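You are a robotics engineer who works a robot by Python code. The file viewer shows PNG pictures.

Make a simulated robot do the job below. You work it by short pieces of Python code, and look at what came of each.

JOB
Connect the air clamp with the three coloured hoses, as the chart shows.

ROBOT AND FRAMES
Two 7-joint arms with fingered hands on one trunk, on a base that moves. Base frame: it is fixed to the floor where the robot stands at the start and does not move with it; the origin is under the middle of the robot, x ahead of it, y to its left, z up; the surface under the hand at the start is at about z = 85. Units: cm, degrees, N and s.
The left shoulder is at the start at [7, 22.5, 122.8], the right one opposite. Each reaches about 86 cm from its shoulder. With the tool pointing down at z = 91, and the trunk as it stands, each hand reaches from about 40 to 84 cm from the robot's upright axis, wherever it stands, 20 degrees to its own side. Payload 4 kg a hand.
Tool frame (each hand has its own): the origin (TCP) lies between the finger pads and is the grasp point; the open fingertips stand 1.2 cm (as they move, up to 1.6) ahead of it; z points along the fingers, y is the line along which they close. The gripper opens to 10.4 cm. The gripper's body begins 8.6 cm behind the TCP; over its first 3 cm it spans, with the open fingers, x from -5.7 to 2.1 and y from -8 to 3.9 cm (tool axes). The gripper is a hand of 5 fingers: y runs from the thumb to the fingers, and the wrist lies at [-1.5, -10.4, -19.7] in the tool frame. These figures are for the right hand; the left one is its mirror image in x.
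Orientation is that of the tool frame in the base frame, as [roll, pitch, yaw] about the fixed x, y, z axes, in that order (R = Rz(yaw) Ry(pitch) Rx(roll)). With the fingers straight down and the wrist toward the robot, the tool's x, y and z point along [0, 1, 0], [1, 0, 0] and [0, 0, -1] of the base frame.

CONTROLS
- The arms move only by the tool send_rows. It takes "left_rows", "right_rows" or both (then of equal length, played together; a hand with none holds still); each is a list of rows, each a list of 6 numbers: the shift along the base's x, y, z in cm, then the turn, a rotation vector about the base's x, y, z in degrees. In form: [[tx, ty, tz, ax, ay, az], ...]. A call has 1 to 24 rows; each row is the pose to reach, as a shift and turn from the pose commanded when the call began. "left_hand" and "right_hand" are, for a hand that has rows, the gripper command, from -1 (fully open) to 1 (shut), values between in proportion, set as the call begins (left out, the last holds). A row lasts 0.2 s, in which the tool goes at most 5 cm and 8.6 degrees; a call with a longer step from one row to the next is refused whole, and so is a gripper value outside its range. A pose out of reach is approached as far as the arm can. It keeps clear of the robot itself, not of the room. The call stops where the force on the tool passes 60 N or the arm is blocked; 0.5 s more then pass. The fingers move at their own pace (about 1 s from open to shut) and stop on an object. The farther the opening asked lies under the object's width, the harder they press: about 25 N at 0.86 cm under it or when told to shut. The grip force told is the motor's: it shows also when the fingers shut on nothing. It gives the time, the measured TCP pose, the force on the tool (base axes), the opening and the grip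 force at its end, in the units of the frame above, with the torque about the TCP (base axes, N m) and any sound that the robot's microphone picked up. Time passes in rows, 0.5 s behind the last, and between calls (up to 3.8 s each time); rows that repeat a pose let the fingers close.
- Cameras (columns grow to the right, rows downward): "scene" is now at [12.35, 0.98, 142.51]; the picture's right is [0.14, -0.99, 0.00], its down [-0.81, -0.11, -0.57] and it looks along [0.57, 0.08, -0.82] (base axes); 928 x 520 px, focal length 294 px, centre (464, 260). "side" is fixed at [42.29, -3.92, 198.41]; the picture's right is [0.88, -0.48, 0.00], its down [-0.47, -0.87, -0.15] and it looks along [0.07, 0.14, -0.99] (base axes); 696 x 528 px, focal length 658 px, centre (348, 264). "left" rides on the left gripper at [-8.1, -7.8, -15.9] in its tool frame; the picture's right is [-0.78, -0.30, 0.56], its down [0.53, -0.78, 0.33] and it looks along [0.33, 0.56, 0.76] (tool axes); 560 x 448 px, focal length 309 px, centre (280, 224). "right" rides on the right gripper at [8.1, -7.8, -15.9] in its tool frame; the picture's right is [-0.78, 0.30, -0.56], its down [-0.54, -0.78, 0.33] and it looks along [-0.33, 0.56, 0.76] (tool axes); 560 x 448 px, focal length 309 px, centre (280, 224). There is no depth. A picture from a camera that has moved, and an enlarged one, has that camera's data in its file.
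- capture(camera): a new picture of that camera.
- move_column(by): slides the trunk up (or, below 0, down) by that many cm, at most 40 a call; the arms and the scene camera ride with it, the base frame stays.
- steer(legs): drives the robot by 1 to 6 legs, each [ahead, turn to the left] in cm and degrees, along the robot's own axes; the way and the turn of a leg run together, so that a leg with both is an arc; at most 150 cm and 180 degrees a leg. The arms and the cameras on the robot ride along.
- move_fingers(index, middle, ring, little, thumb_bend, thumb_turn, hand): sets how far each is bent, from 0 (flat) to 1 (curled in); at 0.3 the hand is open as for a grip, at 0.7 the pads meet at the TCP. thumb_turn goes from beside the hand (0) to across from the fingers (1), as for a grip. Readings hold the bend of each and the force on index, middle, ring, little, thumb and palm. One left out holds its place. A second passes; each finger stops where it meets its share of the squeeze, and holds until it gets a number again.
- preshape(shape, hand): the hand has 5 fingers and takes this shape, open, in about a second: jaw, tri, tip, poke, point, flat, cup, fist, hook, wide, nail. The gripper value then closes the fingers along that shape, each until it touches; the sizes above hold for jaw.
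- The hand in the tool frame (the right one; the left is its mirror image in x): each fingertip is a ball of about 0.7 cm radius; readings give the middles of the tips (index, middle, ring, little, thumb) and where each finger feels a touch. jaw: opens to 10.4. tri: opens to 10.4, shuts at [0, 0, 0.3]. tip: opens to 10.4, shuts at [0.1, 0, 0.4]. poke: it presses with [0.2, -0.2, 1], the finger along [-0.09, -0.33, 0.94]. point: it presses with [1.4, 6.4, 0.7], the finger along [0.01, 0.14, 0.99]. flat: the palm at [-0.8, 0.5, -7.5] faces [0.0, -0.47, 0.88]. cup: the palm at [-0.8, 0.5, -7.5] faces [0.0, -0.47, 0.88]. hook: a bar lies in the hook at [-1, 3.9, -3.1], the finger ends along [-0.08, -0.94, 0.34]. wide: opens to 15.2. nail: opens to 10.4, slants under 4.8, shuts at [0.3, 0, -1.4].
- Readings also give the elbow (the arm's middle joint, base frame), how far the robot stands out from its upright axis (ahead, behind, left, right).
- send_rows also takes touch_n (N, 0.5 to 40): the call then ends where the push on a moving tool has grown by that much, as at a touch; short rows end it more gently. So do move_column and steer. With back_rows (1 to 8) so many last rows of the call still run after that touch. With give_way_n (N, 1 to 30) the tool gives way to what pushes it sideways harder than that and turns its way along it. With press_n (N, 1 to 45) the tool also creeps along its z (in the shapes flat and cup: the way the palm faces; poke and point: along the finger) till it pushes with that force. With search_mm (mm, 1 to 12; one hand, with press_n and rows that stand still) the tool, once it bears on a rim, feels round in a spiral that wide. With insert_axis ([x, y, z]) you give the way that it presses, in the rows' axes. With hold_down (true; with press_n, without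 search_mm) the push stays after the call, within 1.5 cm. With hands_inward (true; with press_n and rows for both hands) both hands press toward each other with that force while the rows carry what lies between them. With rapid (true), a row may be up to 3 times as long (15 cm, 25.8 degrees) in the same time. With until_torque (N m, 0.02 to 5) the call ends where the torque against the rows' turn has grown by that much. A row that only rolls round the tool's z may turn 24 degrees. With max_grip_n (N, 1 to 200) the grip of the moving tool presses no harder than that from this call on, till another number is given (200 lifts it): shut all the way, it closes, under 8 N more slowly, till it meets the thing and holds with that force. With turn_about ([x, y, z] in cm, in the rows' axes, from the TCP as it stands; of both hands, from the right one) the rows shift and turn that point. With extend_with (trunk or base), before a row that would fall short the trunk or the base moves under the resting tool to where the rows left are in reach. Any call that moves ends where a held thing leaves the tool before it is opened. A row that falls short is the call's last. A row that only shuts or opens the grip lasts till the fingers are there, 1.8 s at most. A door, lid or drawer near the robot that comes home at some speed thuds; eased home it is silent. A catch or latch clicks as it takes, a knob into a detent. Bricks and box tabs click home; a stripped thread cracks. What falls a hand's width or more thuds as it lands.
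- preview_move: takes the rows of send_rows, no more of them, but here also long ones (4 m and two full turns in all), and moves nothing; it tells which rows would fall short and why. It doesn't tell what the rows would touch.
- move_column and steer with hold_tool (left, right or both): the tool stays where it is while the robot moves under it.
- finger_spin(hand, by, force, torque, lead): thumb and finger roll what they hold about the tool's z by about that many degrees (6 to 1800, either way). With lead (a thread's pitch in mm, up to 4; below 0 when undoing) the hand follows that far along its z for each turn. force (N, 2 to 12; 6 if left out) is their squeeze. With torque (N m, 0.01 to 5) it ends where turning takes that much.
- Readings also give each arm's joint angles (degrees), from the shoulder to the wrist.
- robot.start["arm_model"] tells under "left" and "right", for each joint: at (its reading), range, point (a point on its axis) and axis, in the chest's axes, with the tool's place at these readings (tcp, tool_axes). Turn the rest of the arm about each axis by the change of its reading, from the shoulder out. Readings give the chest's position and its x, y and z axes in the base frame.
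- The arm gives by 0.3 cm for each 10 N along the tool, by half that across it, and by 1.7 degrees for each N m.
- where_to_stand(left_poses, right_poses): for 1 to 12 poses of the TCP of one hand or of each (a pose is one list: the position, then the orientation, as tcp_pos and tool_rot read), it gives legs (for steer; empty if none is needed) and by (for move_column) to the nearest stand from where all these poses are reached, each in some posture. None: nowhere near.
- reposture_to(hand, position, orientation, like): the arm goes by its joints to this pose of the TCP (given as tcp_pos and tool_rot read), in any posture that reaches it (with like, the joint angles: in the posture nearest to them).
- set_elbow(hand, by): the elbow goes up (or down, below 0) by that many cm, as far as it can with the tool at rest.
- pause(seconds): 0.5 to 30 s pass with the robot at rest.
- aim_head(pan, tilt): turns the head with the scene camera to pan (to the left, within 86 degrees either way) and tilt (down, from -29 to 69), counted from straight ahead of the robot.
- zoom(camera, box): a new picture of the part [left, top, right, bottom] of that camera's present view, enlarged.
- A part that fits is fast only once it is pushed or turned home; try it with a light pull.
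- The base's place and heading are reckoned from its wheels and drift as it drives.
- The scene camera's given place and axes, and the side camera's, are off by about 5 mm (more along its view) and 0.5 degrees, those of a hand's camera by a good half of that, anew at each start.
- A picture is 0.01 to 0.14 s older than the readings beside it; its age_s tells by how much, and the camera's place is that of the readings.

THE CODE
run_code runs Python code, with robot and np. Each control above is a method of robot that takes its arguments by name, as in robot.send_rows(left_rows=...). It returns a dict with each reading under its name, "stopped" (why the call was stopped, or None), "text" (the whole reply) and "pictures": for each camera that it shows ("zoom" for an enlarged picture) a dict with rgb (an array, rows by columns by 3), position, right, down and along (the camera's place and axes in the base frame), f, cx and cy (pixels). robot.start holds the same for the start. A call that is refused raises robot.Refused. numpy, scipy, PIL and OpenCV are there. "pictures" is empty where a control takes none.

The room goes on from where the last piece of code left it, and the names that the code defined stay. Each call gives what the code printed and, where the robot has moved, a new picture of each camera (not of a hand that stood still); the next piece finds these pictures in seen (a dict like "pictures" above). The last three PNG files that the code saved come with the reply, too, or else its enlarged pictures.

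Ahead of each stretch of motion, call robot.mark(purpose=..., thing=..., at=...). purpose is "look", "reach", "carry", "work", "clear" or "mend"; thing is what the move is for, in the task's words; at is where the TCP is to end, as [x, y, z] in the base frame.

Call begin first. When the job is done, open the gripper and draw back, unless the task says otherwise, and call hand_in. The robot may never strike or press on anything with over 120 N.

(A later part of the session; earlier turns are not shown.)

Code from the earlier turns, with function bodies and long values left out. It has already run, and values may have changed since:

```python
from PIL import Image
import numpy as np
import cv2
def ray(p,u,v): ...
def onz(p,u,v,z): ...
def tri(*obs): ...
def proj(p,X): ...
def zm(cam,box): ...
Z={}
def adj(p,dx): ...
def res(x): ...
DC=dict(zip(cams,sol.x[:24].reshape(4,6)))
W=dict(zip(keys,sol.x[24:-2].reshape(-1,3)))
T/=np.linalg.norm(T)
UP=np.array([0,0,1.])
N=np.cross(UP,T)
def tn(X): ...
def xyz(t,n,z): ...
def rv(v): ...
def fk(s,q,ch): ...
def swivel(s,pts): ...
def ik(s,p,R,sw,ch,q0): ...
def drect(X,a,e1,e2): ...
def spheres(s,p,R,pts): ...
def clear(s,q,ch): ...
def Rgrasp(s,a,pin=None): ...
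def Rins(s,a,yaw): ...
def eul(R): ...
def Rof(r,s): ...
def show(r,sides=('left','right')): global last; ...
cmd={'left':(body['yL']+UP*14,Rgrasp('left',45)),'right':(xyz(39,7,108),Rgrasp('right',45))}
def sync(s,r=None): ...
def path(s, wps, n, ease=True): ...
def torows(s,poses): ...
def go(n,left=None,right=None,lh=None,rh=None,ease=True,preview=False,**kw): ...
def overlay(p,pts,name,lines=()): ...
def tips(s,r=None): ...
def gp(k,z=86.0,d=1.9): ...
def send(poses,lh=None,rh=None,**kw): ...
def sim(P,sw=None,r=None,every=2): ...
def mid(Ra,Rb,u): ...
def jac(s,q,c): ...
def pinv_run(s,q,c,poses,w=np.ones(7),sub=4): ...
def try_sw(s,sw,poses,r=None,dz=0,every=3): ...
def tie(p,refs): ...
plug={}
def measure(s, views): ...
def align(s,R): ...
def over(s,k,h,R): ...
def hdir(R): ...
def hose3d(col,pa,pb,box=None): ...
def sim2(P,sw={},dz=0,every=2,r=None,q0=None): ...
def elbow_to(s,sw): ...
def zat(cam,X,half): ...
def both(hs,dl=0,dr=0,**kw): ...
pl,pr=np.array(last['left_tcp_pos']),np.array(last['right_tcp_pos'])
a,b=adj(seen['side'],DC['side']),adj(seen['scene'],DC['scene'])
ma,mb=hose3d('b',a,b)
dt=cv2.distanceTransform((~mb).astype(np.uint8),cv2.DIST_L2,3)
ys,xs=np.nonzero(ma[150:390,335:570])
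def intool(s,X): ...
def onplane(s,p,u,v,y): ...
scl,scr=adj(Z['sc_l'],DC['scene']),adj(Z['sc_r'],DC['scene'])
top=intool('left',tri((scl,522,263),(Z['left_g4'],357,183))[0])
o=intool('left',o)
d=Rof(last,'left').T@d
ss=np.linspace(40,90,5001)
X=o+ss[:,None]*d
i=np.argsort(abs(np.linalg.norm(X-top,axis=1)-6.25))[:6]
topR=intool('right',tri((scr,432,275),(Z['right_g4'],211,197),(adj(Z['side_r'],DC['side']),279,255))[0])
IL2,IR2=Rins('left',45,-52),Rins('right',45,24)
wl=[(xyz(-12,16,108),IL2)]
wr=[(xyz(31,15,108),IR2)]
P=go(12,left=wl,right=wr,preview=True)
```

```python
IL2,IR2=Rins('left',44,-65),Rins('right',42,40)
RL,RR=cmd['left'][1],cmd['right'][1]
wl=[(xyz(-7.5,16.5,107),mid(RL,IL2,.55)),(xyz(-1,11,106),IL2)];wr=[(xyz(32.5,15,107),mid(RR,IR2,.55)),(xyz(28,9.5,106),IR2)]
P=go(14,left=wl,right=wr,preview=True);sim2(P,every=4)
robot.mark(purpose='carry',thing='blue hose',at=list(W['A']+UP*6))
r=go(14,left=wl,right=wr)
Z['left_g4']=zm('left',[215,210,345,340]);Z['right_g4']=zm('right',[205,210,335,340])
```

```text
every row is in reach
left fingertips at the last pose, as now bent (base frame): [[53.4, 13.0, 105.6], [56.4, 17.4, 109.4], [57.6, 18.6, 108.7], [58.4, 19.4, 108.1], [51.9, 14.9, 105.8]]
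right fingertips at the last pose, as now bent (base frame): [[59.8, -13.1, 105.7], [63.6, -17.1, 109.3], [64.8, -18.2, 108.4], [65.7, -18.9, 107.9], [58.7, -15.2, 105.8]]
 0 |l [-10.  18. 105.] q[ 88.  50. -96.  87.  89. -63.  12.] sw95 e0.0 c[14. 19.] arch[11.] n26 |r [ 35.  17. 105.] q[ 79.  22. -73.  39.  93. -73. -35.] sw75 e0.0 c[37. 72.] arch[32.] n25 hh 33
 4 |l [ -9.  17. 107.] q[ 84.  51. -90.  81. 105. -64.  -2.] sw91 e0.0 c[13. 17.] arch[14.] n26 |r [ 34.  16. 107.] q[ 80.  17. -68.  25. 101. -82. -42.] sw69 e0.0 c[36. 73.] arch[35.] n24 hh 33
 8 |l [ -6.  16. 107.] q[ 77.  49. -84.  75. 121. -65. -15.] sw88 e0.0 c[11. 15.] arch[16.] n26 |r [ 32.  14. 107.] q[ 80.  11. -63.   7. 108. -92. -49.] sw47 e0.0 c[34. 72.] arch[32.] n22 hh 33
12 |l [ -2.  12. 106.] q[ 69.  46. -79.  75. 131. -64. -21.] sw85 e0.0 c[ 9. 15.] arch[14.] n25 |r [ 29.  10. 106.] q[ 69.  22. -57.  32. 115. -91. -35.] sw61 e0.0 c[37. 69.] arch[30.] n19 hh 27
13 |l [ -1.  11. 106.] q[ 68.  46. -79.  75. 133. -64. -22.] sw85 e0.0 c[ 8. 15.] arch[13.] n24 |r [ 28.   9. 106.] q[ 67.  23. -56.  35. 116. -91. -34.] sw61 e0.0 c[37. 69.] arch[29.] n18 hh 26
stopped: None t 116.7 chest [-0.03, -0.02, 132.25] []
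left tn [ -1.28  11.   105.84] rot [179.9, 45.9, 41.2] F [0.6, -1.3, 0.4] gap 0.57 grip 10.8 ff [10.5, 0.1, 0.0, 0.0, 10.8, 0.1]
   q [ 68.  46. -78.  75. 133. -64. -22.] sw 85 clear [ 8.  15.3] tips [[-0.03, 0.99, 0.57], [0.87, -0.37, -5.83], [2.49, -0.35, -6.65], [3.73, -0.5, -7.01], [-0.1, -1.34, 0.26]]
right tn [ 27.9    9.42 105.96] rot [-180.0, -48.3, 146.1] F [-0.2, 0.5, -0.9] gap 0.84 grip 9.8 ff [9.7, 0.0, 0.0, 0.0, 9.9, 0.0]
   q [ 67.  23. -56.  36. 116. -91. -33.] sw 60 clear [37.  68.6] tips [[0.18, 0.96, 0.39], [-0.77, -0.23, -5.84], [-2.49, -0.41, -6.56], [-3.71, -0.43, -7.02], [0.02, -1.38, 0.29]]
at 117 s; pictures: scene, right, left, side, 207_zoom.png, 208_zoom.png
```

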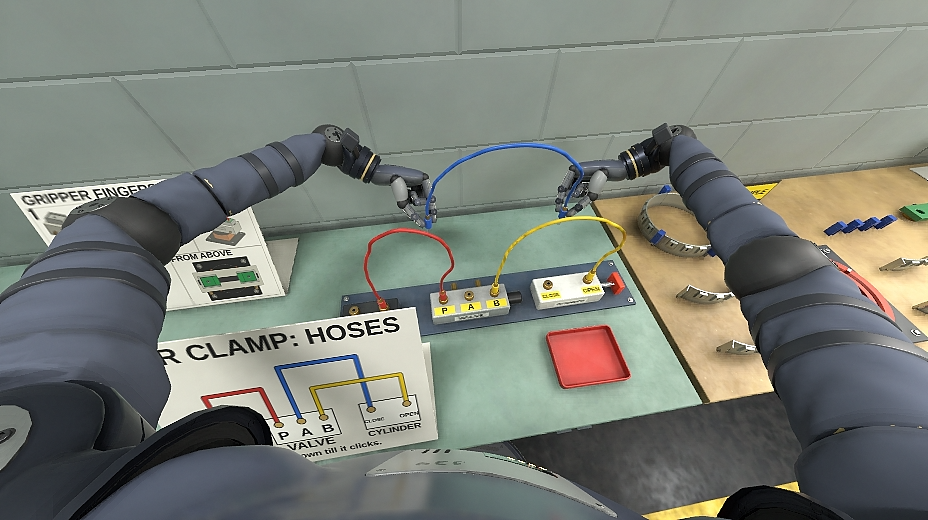

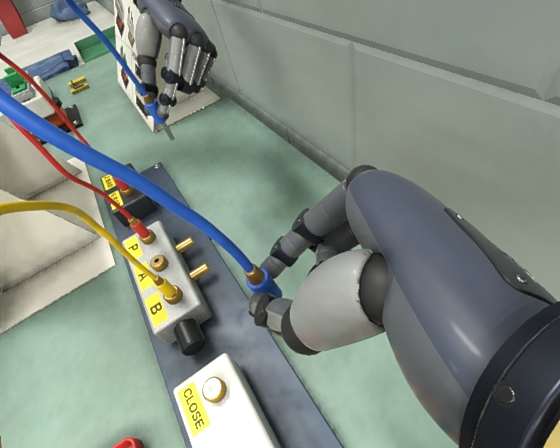

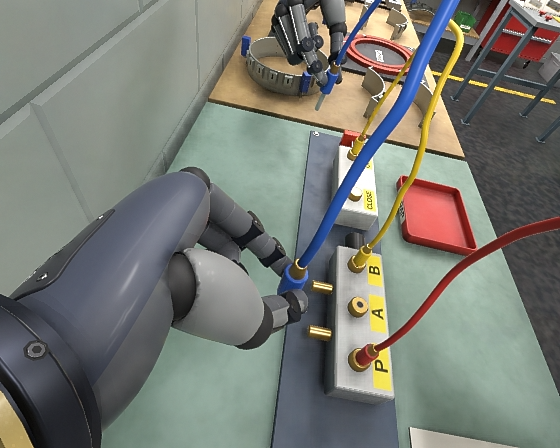

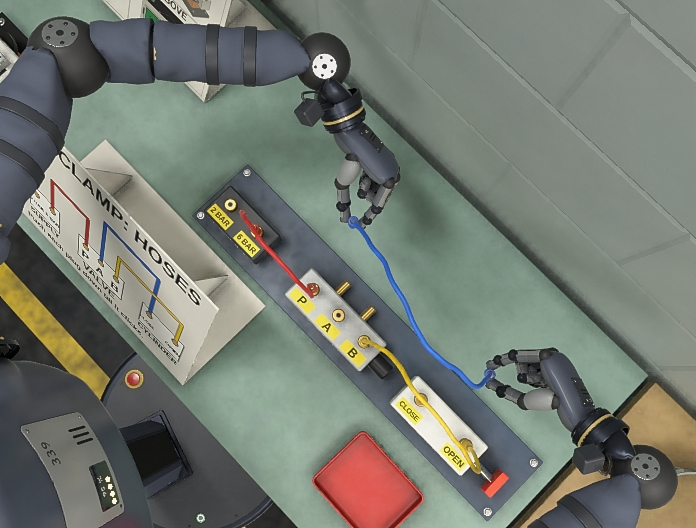

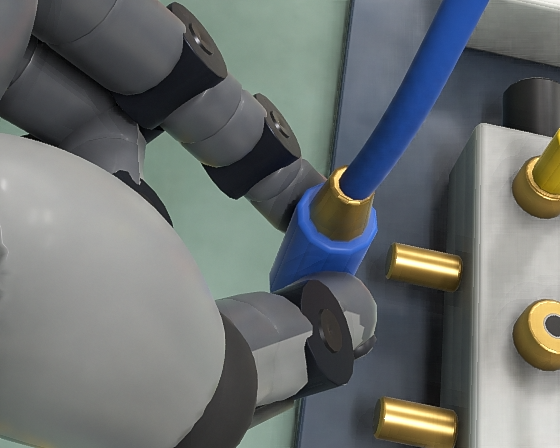

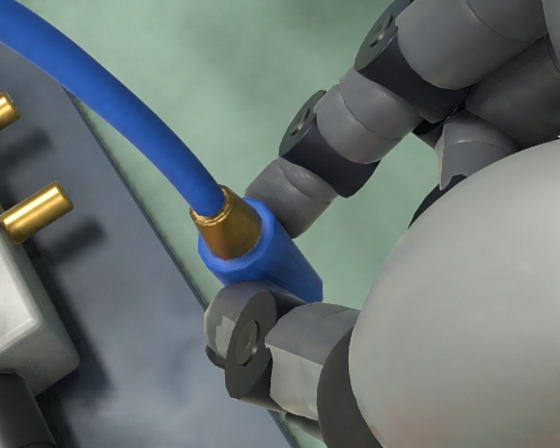

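```python
pl,pr=np.array(last['left_tcp_pos']),np.array(last['right_tcp_pos'])
Z['sc_b']=zat('scene',(pl+pr)/2,46);Z['right_b']=zat('right',pl-UP,40);Z['left_b']=zat('left',pr-UP,40)
for k in('sc_b','right_b','left_b'):Image.fromarray(Z[k]['rgb']).save(k+'.png')
```

```text
at 117 s; pictures: sc_b.png, right_b.png, left_b.png
```

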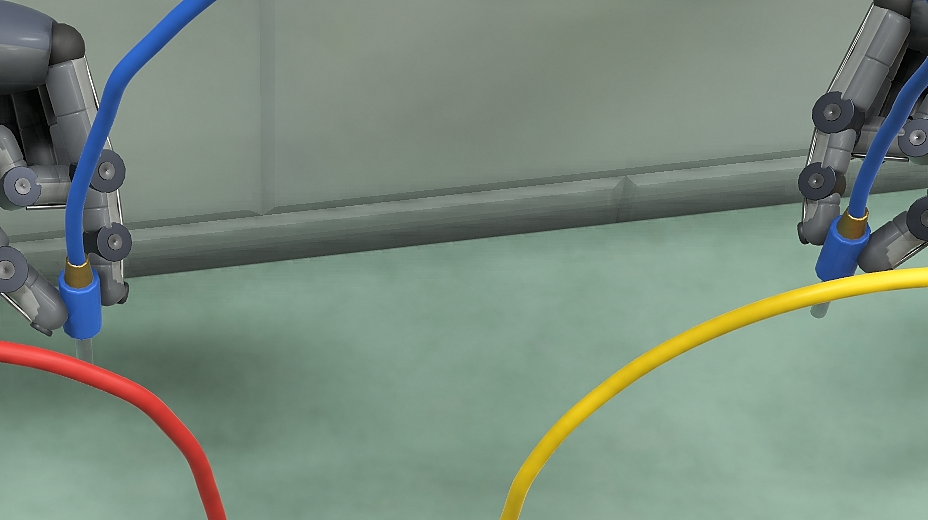

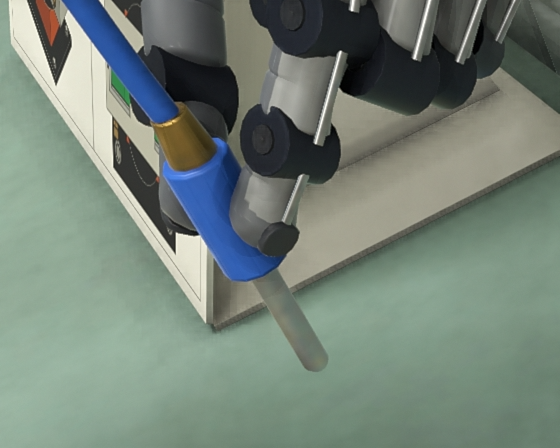

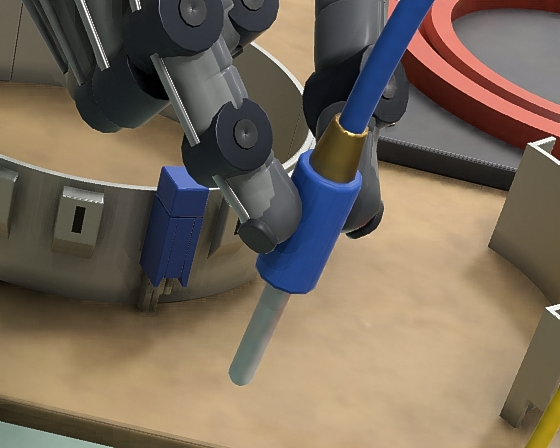

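```python
Z['sc_ba']=adj(Z['sc_b'],DC['scene'])
def measure2(s,views):
    tip,e1=tri(*[(Z[k],*a) for k,a,b in views]);top,e2=tri(*[(Z[k],*b) for k,a,b in views])
    ax=tip-top;L=np.linalg.norm(ax);ax/=L;p,R=np.array(last[s+'_tcp_pos']),Rof(last,s)
    plug[s]=(R.T@(tip+ax*.29-p),R.T@ax);print(s,e1,e2,'len %.2f'%L,np.degrees([ax@T,ax@N]),plug[s])
measure2('left',[('sc_ba',(85,368),(76,260)),('right_b',(315,359),(167,115))])
measure2('right',[('sc_ba',(819,310),(857,214)),('left_b',(240,374),(353,124))])
ILA1,IRC1=align('left',Rins('left',45,-85)),align('right',Rins('right',45,60))
print(eul(ILA1),eul(IRC1))
wl=[(xyz(4.5,6.5,101.5),mid(IL2,ILA1,.7)),over('left','A',2.2,ILA1)];wr=[(xyz(25.7,5,101),mid(IR2,IRC1,.7)),over('right','CLOSE',2.2,IRC1)]
P=go(10,left=wl,right=wr,preview=True);q=sim2(P,every=3)
sv=dict(cmd);cmd['left']=P['left'][-1];cmd['right']=P['right'][-1]
P2={'left':path('left',[over('left','A',-3.2,ILA1)],2),'right':path('right',[over('right','CLOSE',-3.2,IRC1)],2)};cmd.update(sv)
q=sim2(P2,q0=q)
```

```text
left [0.11, 0.11] [0.05, 0.05] len 6.26 [-2.16  2.09] (array([ 2.61, -0.4 ,  3.44]), array([ 0.75, -0.02,  0.66]))
right [0.02, 0.02] [0.06, 0.06] len 6.32 [4.9  7.11] (array([-3.68,  0.01,  3.21]), array([-0.83,  0.04,  0.55]))
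[np.float64(178.27366976889417), np.float64(48.6947511291849), np.float64(19.87985691263556)] [np.float64(-175.8103746507086), np.float64(-56.58676629346335), np.float64(162.87631378114816)]
every row is in reach
left fingertips at the last pose, as now bent (base frame): [[45.3, 3.2, 97.5], [49.8, 6.4, 100.9], [51.3, 7.1, 100.2], [52.3, 7.6, 99.5], [44.6, 5.5, 97.5]]
right fingertips at the last pose, as now bent (base frame): [[50.1, -12.7, 98.3], [55.5, -15.1, 101.0], [56.9, -15.7, 99.9], [57.9, -16.1, 99.2], [49.8, -15.1, 98.3]]
 0 |l [ -0.  11. 105.] q[ 68.  44. -79.  73. 133. -65. -24.] sw84 e0.0 c[ 8. 16.] arch[13.] n24 |r [ 28.   9. 105.] q[ 67.  21. -56.  32. 115. -93. -36.] sw60 e0.0 c[36. 68.] arch[29.] n18 hh 24
 3 |l [  3.   8. 103.] q[ 66.  37. -80.  69. 133. -68. -28.] sw83 e0.0 c[ 7. 18.] arch[11.] n24 |r [ 26.   7. 103.] q[ 68.  16. -58.  22. 115. -99. -43.] sw61 e0.0 c[35. 66.] arch[26.] n17 hh 18
 6 |l [  6.   4. 100.] q[ 64.  32. -81.  67. 132. -69. -32.] sw82 e0.0 c[ 5. 19.] arch[7.] n22 |r [ 25.   4. 100.] q[  66.   13.  -60.   19.  114. -105.  -48.] sw62 e0.0 c[34. 65.] arch[24.] n16 hh 14
 9 |l [ 6.  1. 98.] q[ 61.  31. -82.  71. 131. -67. -33.] sw82 e0.0 c[ 4. 20.] arch[5.] n20 |r [25.  1. 98.] q[  60.   18.  -60.   30.  114. -105.  -45.] sw63 e0.0 c[34. 64.] arch[22.] n15 hh 12
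 0 |l [ 6.  1. 95.] q[ 59.  29. -82.  67. 131. -67. -37.] sw82 e0.0 c[ 3. 20.] arch[4.] n20 |r [25.  1. 96.] q[  61.   12.  -62.   18.  113. -106.  -53.] sw64 e0.1 c[33. 64.] arch[23.] n15 hh 12
 1 |l [ 6.  1. 92.] q[ 57.  27. -83.  62. 131. -68. -40.] sw82 e0.0 c[ 2. 21.] arch[3.] n20 |r [25.  1. 93.] q[  62.    8.  -59.    8.  108. -104.  -60.] sw57 e0.0 c[31. 64.] arch[24.] n14 hh 12
at 117 s; pictures: scene, side
```

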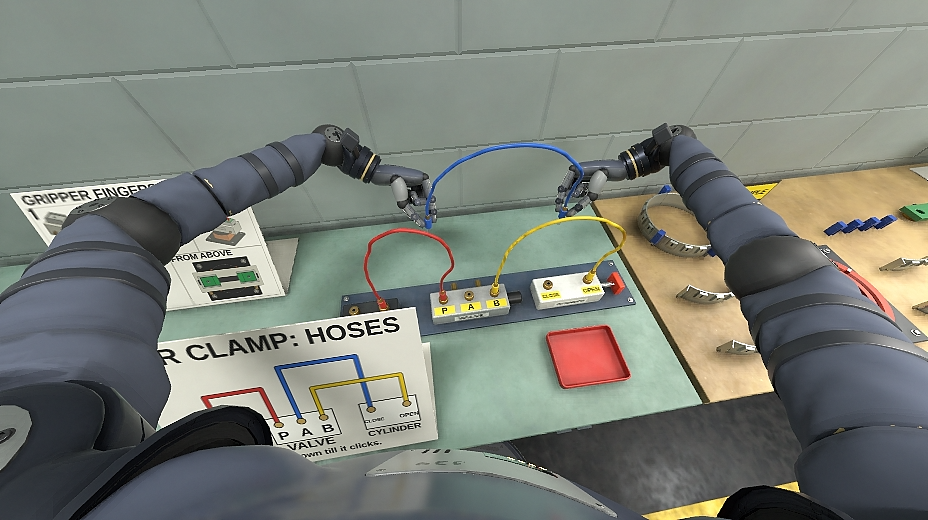

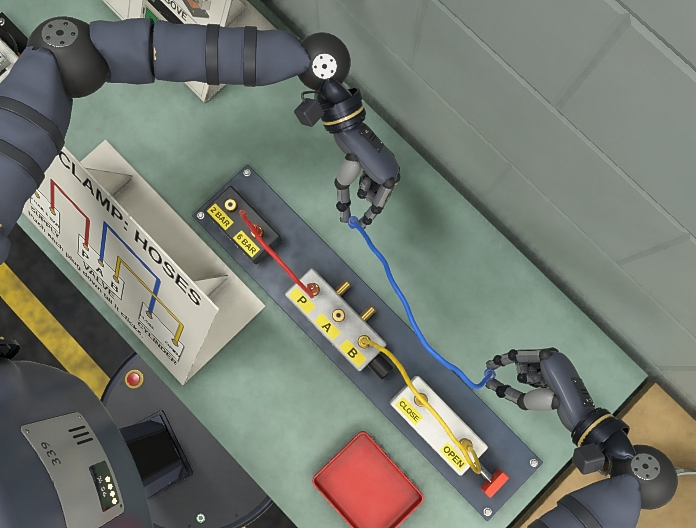

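```python
IRC1=align('right',Rins('right',45,55))
elbow_to('left',113)
r=robot.move_column(by=-4);show(r);sync('left');sync('right')
RL,RR=cmd['left'][1],cmd['right'][1]
wl=[(xyz(4.8,6.5,99.8),mid(RL,ILA1,.7)),over('left','A',2.0,ILA1)];wr=[(xyz(25.9,5,99.8),mid(RR,IRC1,.7)),over('right','CLOSE',2.0,IRC1)]
P=go(10,left=wl,right=wr,preview=True);q=sim2(P,every=3)
sv=dict(cmd);cmd['left']=P['left'][-1];cmd['right']=P['right'][-1]
P2={'left':path('left',[over('left','A',-3.2,ILA1)],2),'right':path('right',[over('right','CLOSE',-3.2,IRC1)],2)};cmd.update(sv)
q2=sim2(P2,q0=q)
if clear('left',q['left'],np.array(last['chest position']))[0]>3.5:
    r=go(10,left=wl,right=wr)
    Z['sc_h']=zat('scene',(W['A']+W['CLOSE'])/2+UP*4,38);Z['right_h']=zat('right',W['A']+UP*4,50);Z['left_h']=zat('left',W['CLOSE']+UP*4,50)
    for k in('sc_h','right_h','left_h'):Image.fromarray(Z[k]['rgb']).save(k+'.png')
```

```text
[  91.28   43.74 -117.79   75.11  164.    -54.49  -39.76] 0.01114314681524861 8.347316819568704
stopped: None t 118.2 chest [-0.01, -0.08, 132.35] []
left tn [ -1.28  10.98 105.84] rot [179.9, 46.0, 41.4] F [-0.3, 0.1, 0.2] gap 0.57 grip 10.8 ff [10.3, 0.1, 0.1, 0.0, 10.6, 0.0]
   q [  90.   44. -117.   75.  163.  -54.  -39.] sw 112 clear [14.3 16.5] tips [[-0.12, 0.91, 0.52], [0.87, -0.37, -5.83], [2.49, -0.35, -6.65], [3.73, -0.5, -7.01], [-0.1, -1.34, 0.26]]
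right tn [ 27.9    9.39 105.93] rot [-180.0, -48.3, 146.1] F [0.9, -0.3, -0.5] gap 0.84 grip 10.7 ff [9.8, 0.0, 0.0, 0.0, 9.9, 0.0]
   q [ 67.  23. -58.  35. 118. -90. -34.] sw 63 clear [37.1 68.6] tips [[0.18, 0.96, 0.39], [-0.77, -0.23, -5.84], [-2.49, -0.41, -6.56], [-3.71, -0.43, -7.02], [0.02, -1.38, 0.29]]
stopped: None t 119.3 chest [-0.15, -0.01, 128.07] []
left tn [ -1.21  10.82 102.  ] rot [-179.9, 45.8, 41.3] F [1.2, 0.8, 0.4] gap 0.64 grip 10.5 ff [10.8, 0.0, 0.0, 0.0, 10.9, 0.1]
   q [  91.   44. -117.   75.  163.  -54.  -39.] sw 112 clear [10.2 15.2] tips [[-0.05, 0.97, 0.47], [0.87, -0.37, -5.83], [2.49, -0.35, -6.65], [3.73, -0.5, -7.01], [-0.01, -1.44, 0.23]]
right tn [ 27.89   9.31 102.09] rot [-180.0, -48.3, 146.1] F [-0.5, -0.2, -0.4] gap 0.84 grip 10.3 ff [9.8, 0.1, 0.1, 0.0, 10.1, 0.0]
   q [ 68.  24. -58.  36. 118. -90. -33.] sw 63 clear [35.9 68.5] tips [[0.18, 0.96, 0.39], [-0.77, -0.23, -5.84], [-2.49, -0.41, -6.56], [-3.71, -0.43, -7.02], [0.08, -1.39, 0.31]]
every row is in reach
left fingertips at the last pose, as now bent (base frame): [[45.5, 3.1, 97.3], [50.0, 6.4, 100.8], [51.5, 7.1, 100.0], [52.5, 7.5, 99.4], [44.8, 5.5, 97.3]]
right fingertips at the last pose, as now bent (base frame): [[50.4, -12.9, 98.0], [55.6, -15.7, 100.7], [56.8, -16.4, 99.7], [57.8, -16.9, 98.9], [49.8, -15.2, 98.1]]
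 0 |l [ -0.  10. 102.] q[  90.   42. -117.   74.  163.  -56.  -40.] sw112 e0.0 c[10. 16.] arch[11.] n24 |r [ 28.   9. 102.] q[ 68.  23. -59.  34. 118. -92. -34.] sw63 e0.0 c[36. 68.] arch[29.] n18 hh 24
 3 |l [  3.   8. 101.] q[  88.   35. -115.   70.  163.  -59.  -42.] sw111 e0.0 c[ 9. 18.] arch[10.] n24 |r [ 27.   7. 101.] q[ 67.  21. -60.  33. 119. -96. -36.] sw63 e0.0 c[35. 67.] arch[27.] n16 hh 19
 6 |l [ 6.  5. 99.] q[  85.   31. -115.   70.  163.  -61.  -44.] sw111 e0.0 c[ 8. 20.] arch[9.] n23 |r [26.  4. 99.] q[ 64.  22. -60.  37. 120. -99. -36.] sw64 e0.0 c[35. 65.] arch[24.] n15 hh 14
 9 |l [ 6.  1. 98.] q[  84.   31. -115.   76.  162.  -58.  -45.] sw111 e0.0 c[ 8. 20.] arch[6.] n20 |r [25.  1. 98.] q[ 60.  26. -60.  46. 120. -99. -34.] sw65 e0.0 c[35. 65.] arch[23.] n13 hh 12
 0 |l [ 6.  1. 95.] q[  81.   30. -115.   73.  162.  -58.  -48.] sw111 e0.0 c[ 7. 20.] arch[5.] n20 |r [25.  1. 96.] q[ 59.  24. -61.  41. 119. -99. -38.] sw66 e0.0 c[35. 65.] arch[23.] n13 hh 12
 1 |l [ 6.  1. 92.] q[  78.   28. -115.   69.  162.  -58.  -50.] sw111 e0.0 c[ 6. 20.] arch[5.] n20 |r [25.  1. 93.] q[  59.   21.  -62.   34.  118. -100.  -43.] sw66 e0.0 c[35. 65.] arch[24.] n13 hh 12
stopped: None t 122.1 chest [-0.03, -0.01, 128.24] []
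left tn [ 6.2   1.16 97.42] rot [177.9, 48.4, 19.9] F [-0.7, -0.2, -0.4] gap 0.64 grip 10.1 ff [10.5, 0.1, 0.0, 0.1, 10.6, 0.0]
   q [ 70.  34. -91.  76. 139. -64. -33.] sw 90 clear [ 3.8 18.6] tips [[-0.12, 0.89, 0.51], [0.87, -0.37, -5.83], [2.49, -0.35, -6.65], [3.73, -0.5, -7.01], [-0.01, -1.44, 0.23]]
right tn [24.89  0.7  98.12] rot [-175.6, -56.6, 157.7] F [0.2, -0.2, 0.3] gap 0.83 grip 9.9 ff [9.0, 0.0, 0.1, 0.0, 9.1, 0.0]
   q [ 59.  26. -59.  46. 120. -99. -34.] sw 65 clear [34.6 64.8] tips [[0.26, 1.0, 0.55], [-0.77, -0.23, -5.84], [-2.49, -0.41, -6.56], [-3.71, -0.43, -7.02], [0.24, -1.35, 0.29]]
at 122 s; pictures: scene, right, left, side, sc_h.png, right_h.png, left_h.png
```

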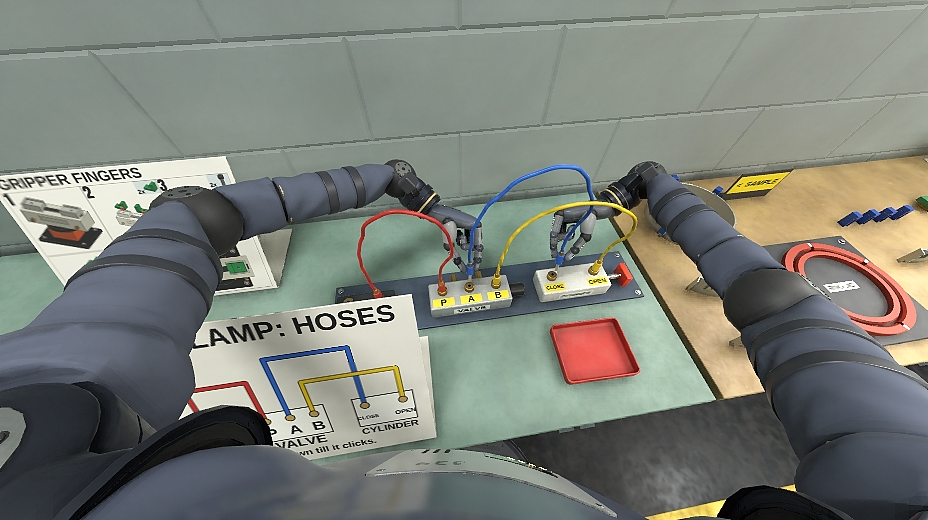

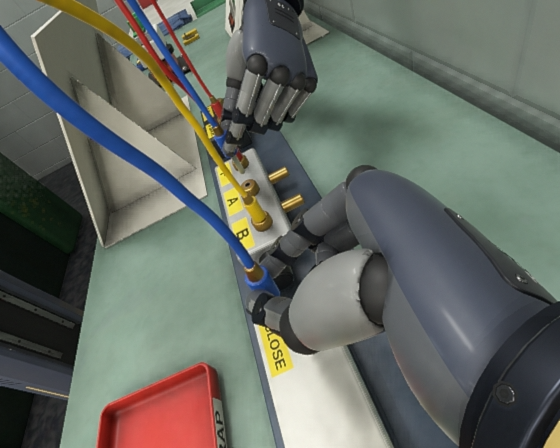

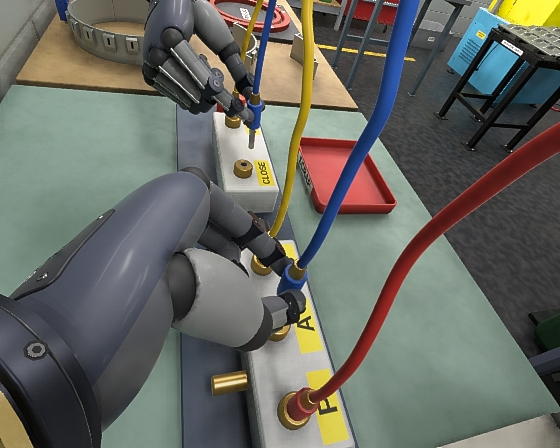

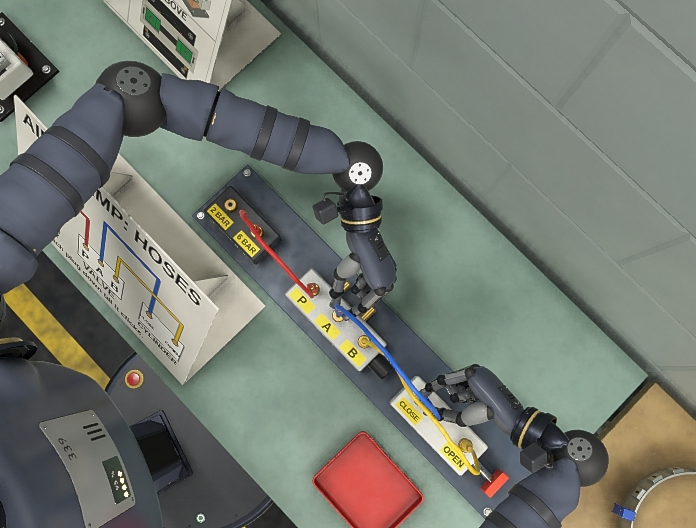

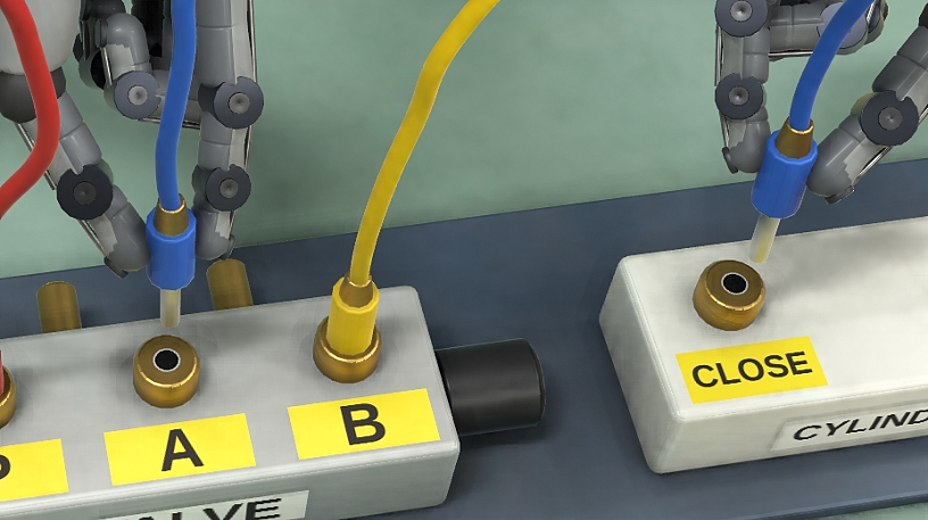

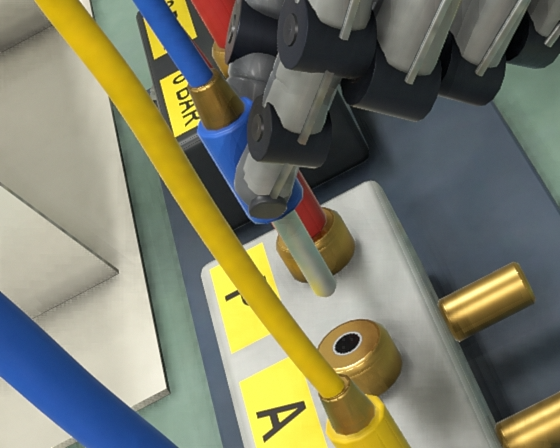

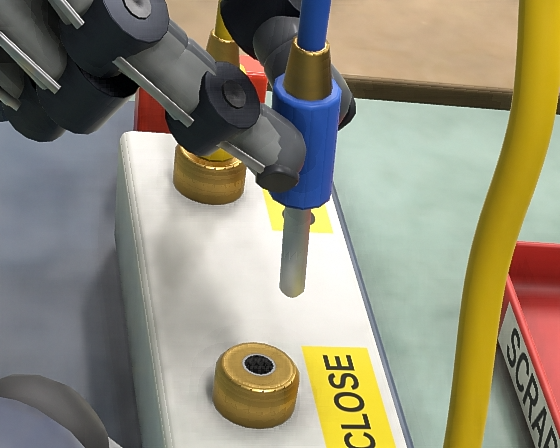

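```python
measure('left',[('sc_h',[('A',166,360)],(170,319),(170,203)),('right_h',[('A',347,343)],(323,285),(203,84))])
measure('right',[('sc_h',[('CLOSE',733,284)],(760,254),(800,123)),('left_h',[('CLOSE',258,364)],(292,284),(312,44))])
IL1,IR1=align('left',ILA1),align('right',IRC1)
elbow_to('left',104)
r=go(4,left=[over('left','A',0.5,IL1)],right=[over('right','CLOSE',0.5,IR1)])
Z['sc_h']=zat('scene',(W['A']+W['CLOSE'])/2+UP*3,38);Z['right_h']=zat('right',W['A']+UP*2,42);Z['left_h']=zat('left',W['CLOSE']+UP*2,42)
for k in('sc_h','right_h','left_h'):Image.fromarray(Z[k]['rgb']).save(k+'.png')
```

```text
left tip [ 6.12  0.29 93.17] [0.01, 0.01] top [ 6.06  0.4  99.72] [0.06, 0.06] len 6.27 tilt t,n [ 0.5  -0.99] in tool (array([ 2.61, -0.27,  3.46]), array([ 0.74, -0.02,  0.68]))
right tip [24.92 -0.51 93.65] [0.06, 0.06] top [ 24.62   0.06 100.2 ] [0.13, 0.13] len 6.29 tilt t,n [ 2.6  -4.91] in tool (array([-3.22, -0.53,  3.28]), array([-0.81, -0.04,  0.59]))
[  79.59   32.51 -107.92   76.    154.29  -58.82  -41.39] 2.299896631951669e-12 4.106878891673915
stopped: None t 122.9 chest [-0.01, -0.04, 128.19] []
left tn [ 6.22  1.17 97.38] rot [177.9, 48.6, 19.7] F [-0.5, 0.1, -0.1] gap 0.62 grip 10.0 ff [10.2, 0.0, 0.0, 0.0, 10.4, 0.0]
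   q [  79.   33. -107.   76.  153.  -59.  -41.] sw 103 clear [ 6.6 19.2] tips [[-0.12, 0.89, 0.51], [0.87, -0.37, -5.83], [2.49, -0.35, -6.65], [3.73, -0.5, -7.01], [-0.12, -1.41, 0.32]]
right tn [24.92  0.73 98.11] rot [-175.6, -56.5, 157.7] F [-0.5, 0.3, -1.2] gap 0.86 grip 10.6 ff [9.2, 0.0, 0.0, 0.0, 9.2, 0.1]
   q [ 59.  26. -59.  46. 120. -99. -34.] sw 65 clear [34.7 64.9] tips [[0.26, 1.0, 0.55], [-0.77, -0.23, -5.84], [-2.49, -0.41, -6.56], [-3.71, -0.43, -7.02], [0.03, -1.36, 0.22]]
stopped: None t 124.1 chest [-0.08, 0.02, 128.13] []
left tn [ 6.19  0.98 96.01] rot [178.1, 47.5, 19.8] F [-0.1, -0.8, -0.4] gap 0.62 grip 10.1 ff [10.2, 0.0, 0.1, 0.0, 10.3, 0.0]
   q [  75.   33. -102.   75.  148.  -60.  -39.] sw 99 clear [ 5.2 18.9] tips [[-0.12, 0.89, 0.51], [0.87, -0.37, -5.83], [2.49, -0.35, -6.65], [3.73, -0.5, -7.01], [-0.12, -1.41, 0.32]]
right tn [25.08  0.93 96.23] rot [175.8, -53.9, 164.8] F [-0.1, -0.5, -0.5] gap 0.86 grip 10.2 ff [9.2, 0.0, 0.1, 0.1, 9.1, 0.1]
   q [ 57.  25. -58.  45. 120. -98. -41.] sw 64 clear [35.  64.7] tips [[0.26, 1.0, 0.55], [-0.77, -0.23, -5.84], [-2.49, -0.41, -6.56], [-3.71, -0.43, -7.02], [0.03, -1.36, 0.22]]
at 124 s; pictures: scene, right, left, side, sc_h.png, right_h.png, left_h.png
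```

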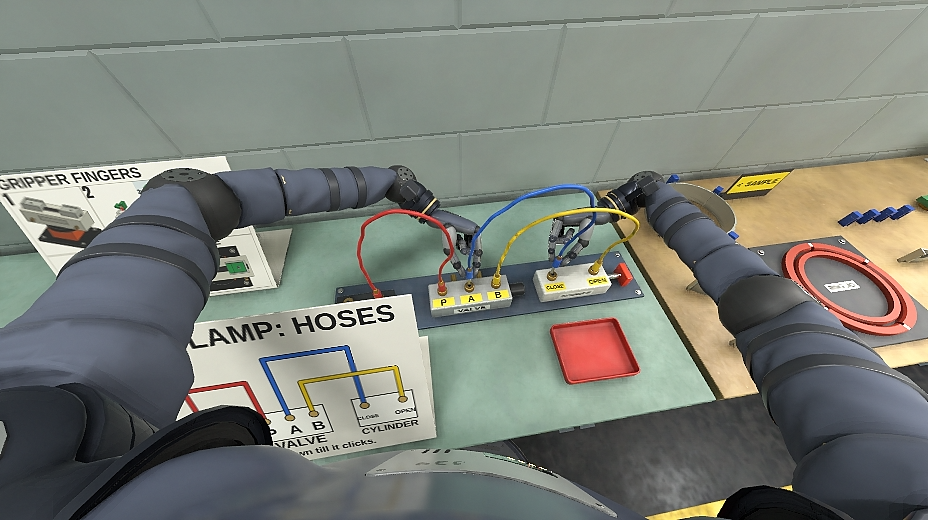

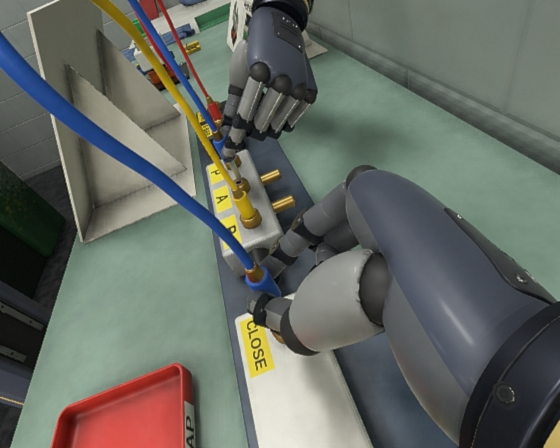

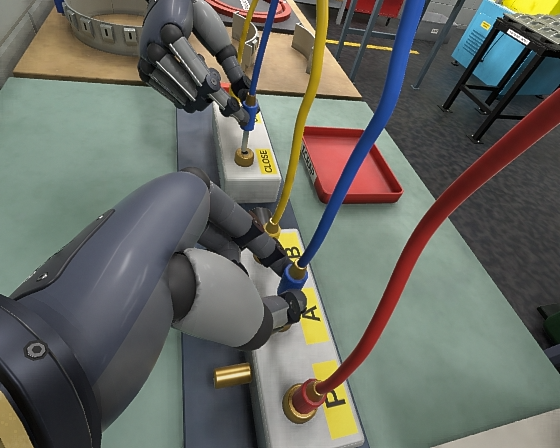

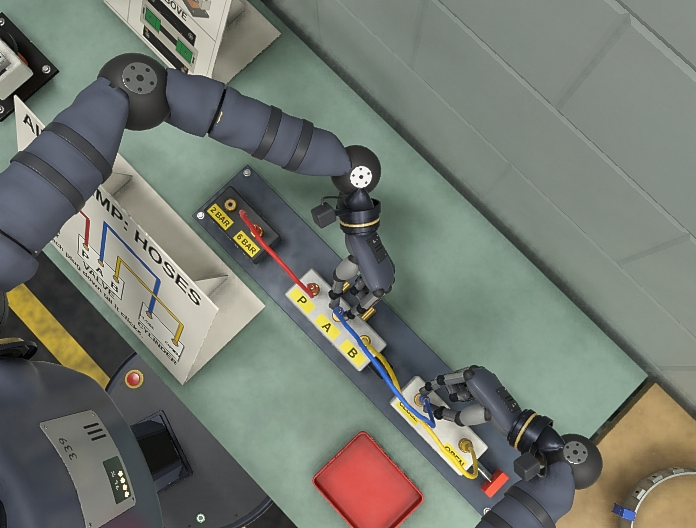

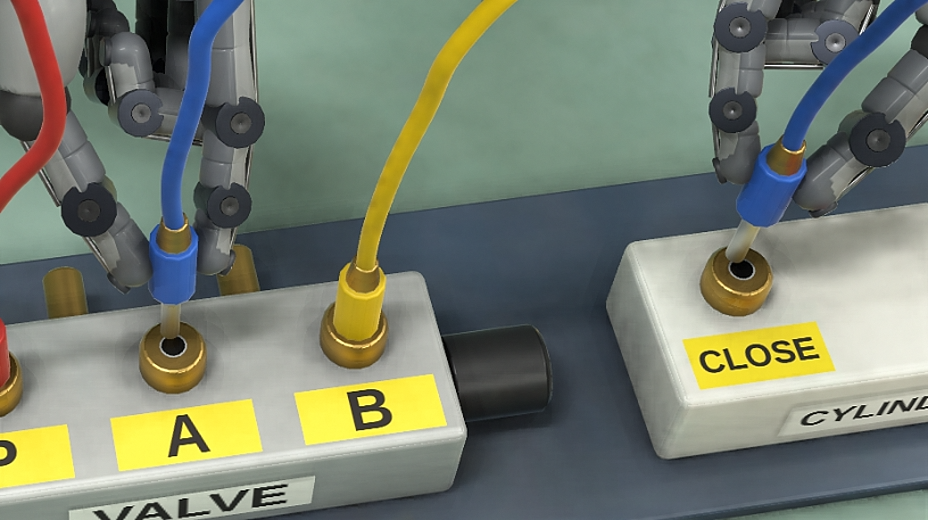

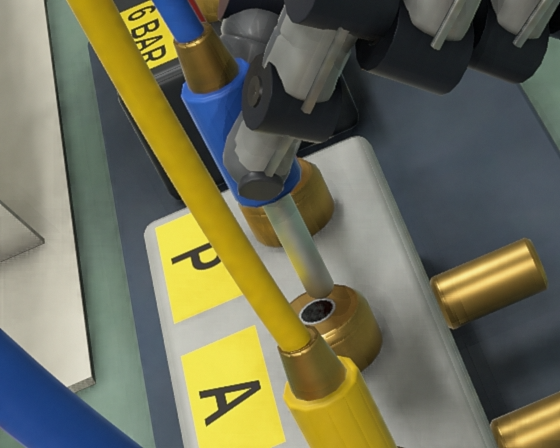

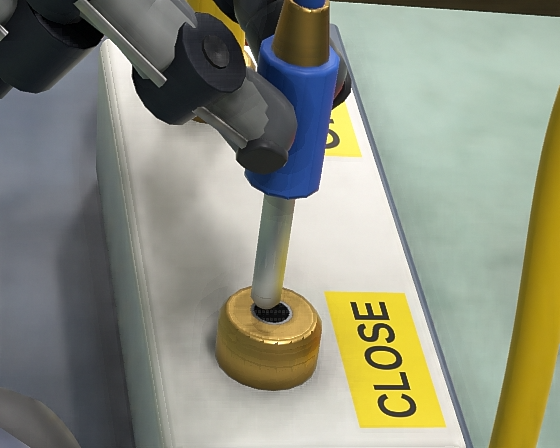

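```python
measure('left',[('sc_h',[('A',173,347)],(170,329),(174,222)),('right_h',[('A',317,312)],(319,284),(194,34))])
measure('right',[('sc_h',[('CLOSE',741,270)],(735,253),(793,143)),('left_h',[('CLOSE',271,313)],(266,294),(309,-2))])
```

```text
left tip [ 5.92  0.33 91.69] [0.01, 0.01] top [ 5.96  0.31 98.23] [0.03, 0.03] len 6.26 tilt t,n [-0.38  0.19] in tool (array([ 2.76, -0.42,  3.37]), array([ 0.74, -0.03,  0.67]))
right tip [24.52  0.26 91.87] [0.01, 0.01] top [24.72  0.15 98.37] [0.09, 0.09] len 6.22 tilt t,n [-1.77  0.97] in tool (array([-3.01, -0.11,  3.27]), array([-0.81, -0.01,  0.59]))
at 124 s; pictures: none, as the robot has not moved
```

```python
robot.mark(purpose='work',thing='blue plugs into A and CLOSE',at=list(cmd['left'][0]-UP*3.5))
tgt={}
for s,k in(('left','A'),('right','CLOSE')):
    pm,Rm=np.array(last[s+'_tcp_pos']),Rof(last,s);tip=pm+Rm@plug[s][0]
    dR=align(s,Rm)@Rm.T;Rn=dR@cmd[s][1]
    want=W[k]+UP*0.4
    tgt[s]=(cmd[s][0]+(want-dR@Rm@plug[s][0])-pm,Rn);print(s,tn(tgt[s][0]),tn(cmd[s][0]))
IL1,IR1=tgt['left'][1],tgt['right'][1]
hs=[0,0,.15,.4,.7,1.0,1.3]
r=send({s:[(tgt[s][0]-UP*h,tgt[s][1]) for h in hs] for s in tgt},touch_n=5)
Z['sc_h']=zat('scene',(W['A']+W['CLOSE'])/2+UP*3,38)
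if not r['stopped'] and max(r['left_ft_force'][2],r['right_ft_force'][2])<3:
    hs=list(np.arange(.3,2.2,.3))+[2.35,2.55,2.75,2.9,3.05,3.2,3.3]
    r=send({s:[(cmd[s][0]-UP*h+hdir(cmd[s][1])*min(.1,h*.1),cmd[s][1]) for h in hs] for s in tgt},touch_n=32,max_grip_n=200)
    print(r.get('heard'))
Z['sc_h']=zat('scene',(W['A']+W['CLOSE'])/2+UP*3,38);Z['right_h']=zat('right',W['A']+UP*2,42);Z['left_h']=zat('left',W['CLOSE']+UP*2,42)
for k in('sc_h','right_h','left_h'):Image.fromarray(Z[k]['rgb']).save(k+'.png')
```

```text
left [ 6.13  0.52 96.21] [ 6.1   0.81 96.13]
right [25.21  0.68 96.45] [25.02  0.84 96.49]
stopped: None t 125.8 chest [0.1, -0.08, 128.07] []
left tn [ 6.14  0.71 94.82] rot [177.9, 47.5, 19.7] F [-0.2, -0.1, -0.3] gap 0.62 grip 10.4 ff [10.3, 0.0, 0.0, 0.1, 10.3, 0.0]
   q [ 70.  33. -95.  75. 141. -61. -37.] sw 93 clear [ 3.5 18.6] tips [[-0.12, 0.89, 0.51], [0.87, -0.37, -5.83], [2.49, -0.35, -6.65], [3.73, -0.5, -7.01], [-0.12, -1.41, 0.32]]
right tn [25.17  0.81 95.01] rot [179.2, -53.6, 162.0] F [-1.7, 1.4, 0.0] gap 0.85 grip 9.9 ff [9.4, 0.0, 0.0, 0.0, 9.4, 0.0]
   q [ 57.  25. -59.  44. 118. -97. -41.] sw 64 clear [35.6 64.9] tips [[0.09, 0.89, 0.41], [-0.77, -0.23, -5.84], [-2.49, -0.41, -6.56], [-3.71, -0.43, -7.02], [0.09, -1.47, 0.32]]
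stopped: None t 128.9 chest [-0.17, -0.05, 128.07] ['heard: snap, snap']
left tn [ 6.16  0.86 92.35] rot [177.2, 47.8, 19.4] F [2.6, 2.2, 15.9] gap 0.49 grip 25.2 ff [26.0, 0.1, 0.0, 0.0, 28.5, 0.0]
   q [ 66.  31. -94.  70. 141. -62. -40.] sw 92 clear [ 2.1 18.9] tips [[-0.07, 0.8, 0.52], [0.87, -0.37, -5.83], [2.49, -0.35, -6.65], [3.73, -0.5, -7.01], [-0.31, -1.43, 0.26]]
right tn [25.29  0.99 92.48] rot [178.5, -53.5, 162.5] F [6.6, -2.9, 14.6] gap 0.75 grip 25.2 ff [23.1, 0.0, 0.0, 0.0, 25.1, 0.0]
   q [ 57.  21. -59.  36. 116. -98. -46.] sw 64 clear [34.9 64.9] tips [[0.07, 0.77, 0.33], [-0.77, -0.23, -5.84], [-2.49, -0.41, -6.56], [-3.71, -0.43, -7.02], [0.55, -1.44, 0.26]]
snap, snap
at 129 s; pictures: scene, right, left, side, sc_h.png, right_h.png, left_h.png
```

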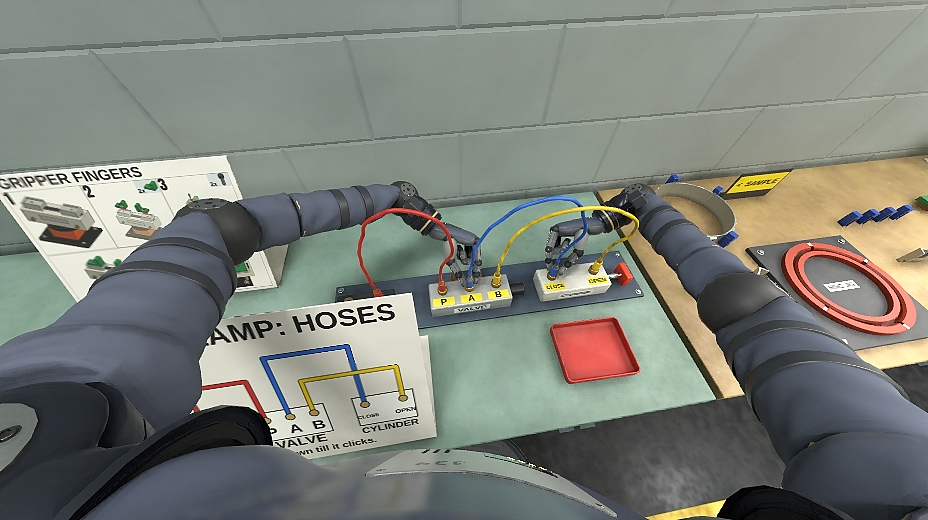

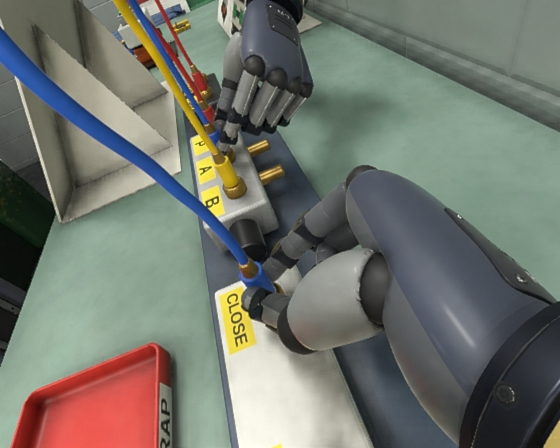

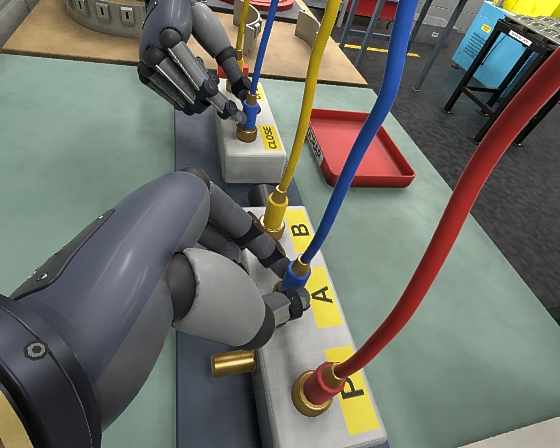

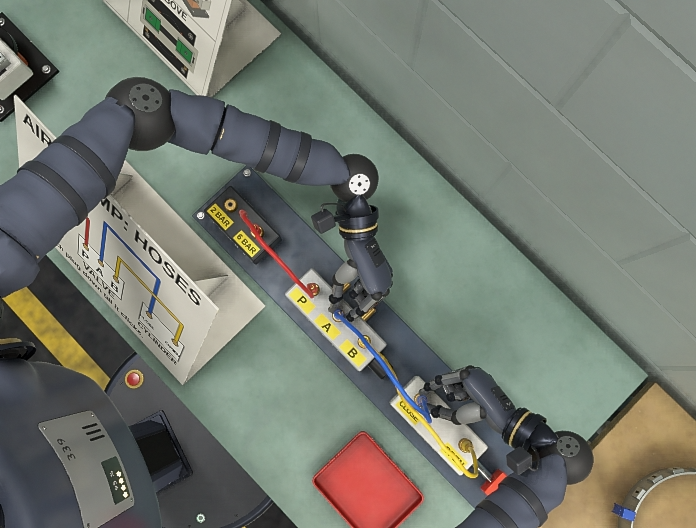

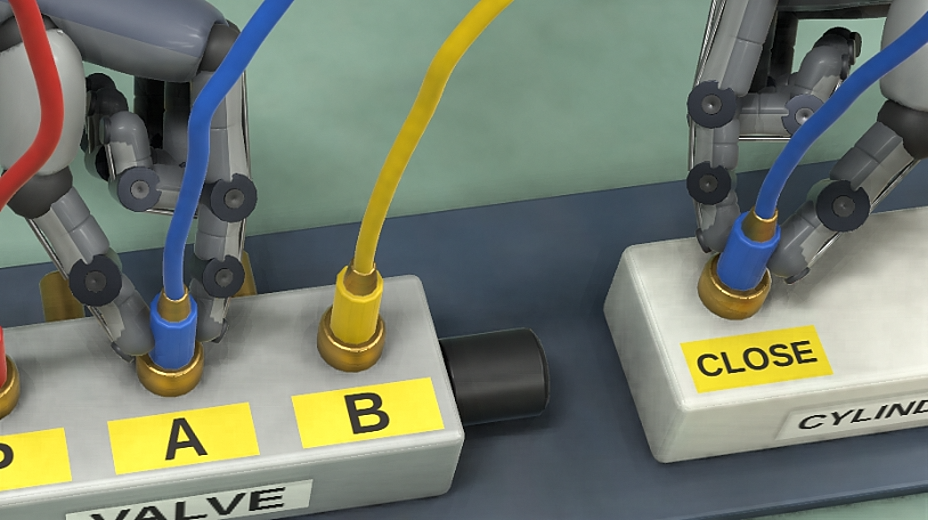

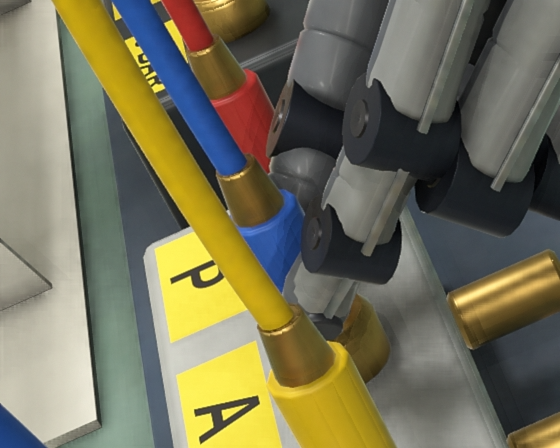

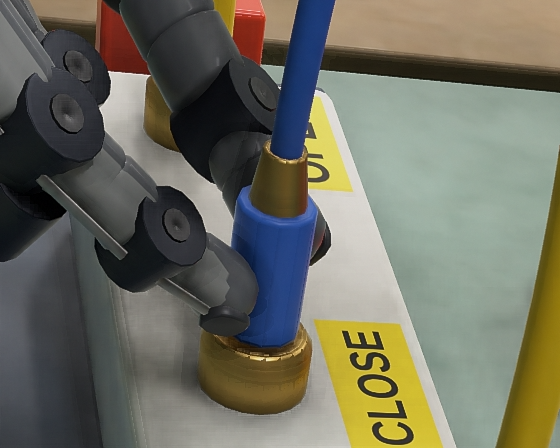

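```python
robot.mark(purpose='work',thing='light pull on the blue plugs',at=list(cmd['left'][0]+UP*1.3))
hs=[.35,.7,1.0,1.2,1.33,1.33,1.33]
r=send({'left':[(cmd['left'][0]+UP*h+hdir(IL1)*.05*h,IL1) for h in hs],'right':[(cmd['right'][0]+UP*(h-.08),IR1) for h in hs]},max_grip_n=13)
print([(k,r[k]) for k in r if 'mean' in k],r.get('heard'))
Z['sc_h']=zat('scene',(W['A']+W['CLOSE'])/2+UP*3,38);Z['left_h']=zat('left',W['CLOSE']+UP*2,42)
for k in('sc_h','left_h'):Image.fromarray(Z[k]['rgb']).save(k+'.png')
```

```text
stopped: None t 130.8 chest [0.11, -0.01, 128.03] []
left tn [ 6.    0.57 92.74] rot [178.1, 47.7, 20.0] F [2.6, -1.1, -3.3] gap 0.7 grip 12.3 ff [14.8, 0.0, 0.0, 0.0, 15.0, 0.1]
   q [ 67.  32. -94.  72. 140. -61. -39.] sw 92 clear [ 2.4 18.6] tips [[-1.38, 0.54, 0.36], [0.87, -0.37, -5.83], [2.49, -0.35, -6.65], [3.73, -0.5, -7.01], [0.07, -1.4, 0.17]]
right tn [25.13  0.82 93.06] rot [179.3, -53.5, 162.0] F [1.9, 2.2, -0.4] gap 0.93 grip 13.1 ff [14.4, 0.0, 0.0, 0.0, 13.4, 0.0]
   q [ 56.  23. -58.  40. 116. -98. -44.] sw 64 clear [35.2 64.8] tips [[0.16, 0.83, 0.32], [-0.77, -0.23, -5.84], [-2.49, -0.41, -6.56], [-3.71, -0.43, -7.02], [0.1, -1.51, 0.32]]
[('left_mean force', [3.46, -0.19, -4.01]), ('right_mean force', [3.27, 0.57, -0.85])] None
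at 131 s; pictures: scene, right, left, side, sc_h.png, left_h.png
```

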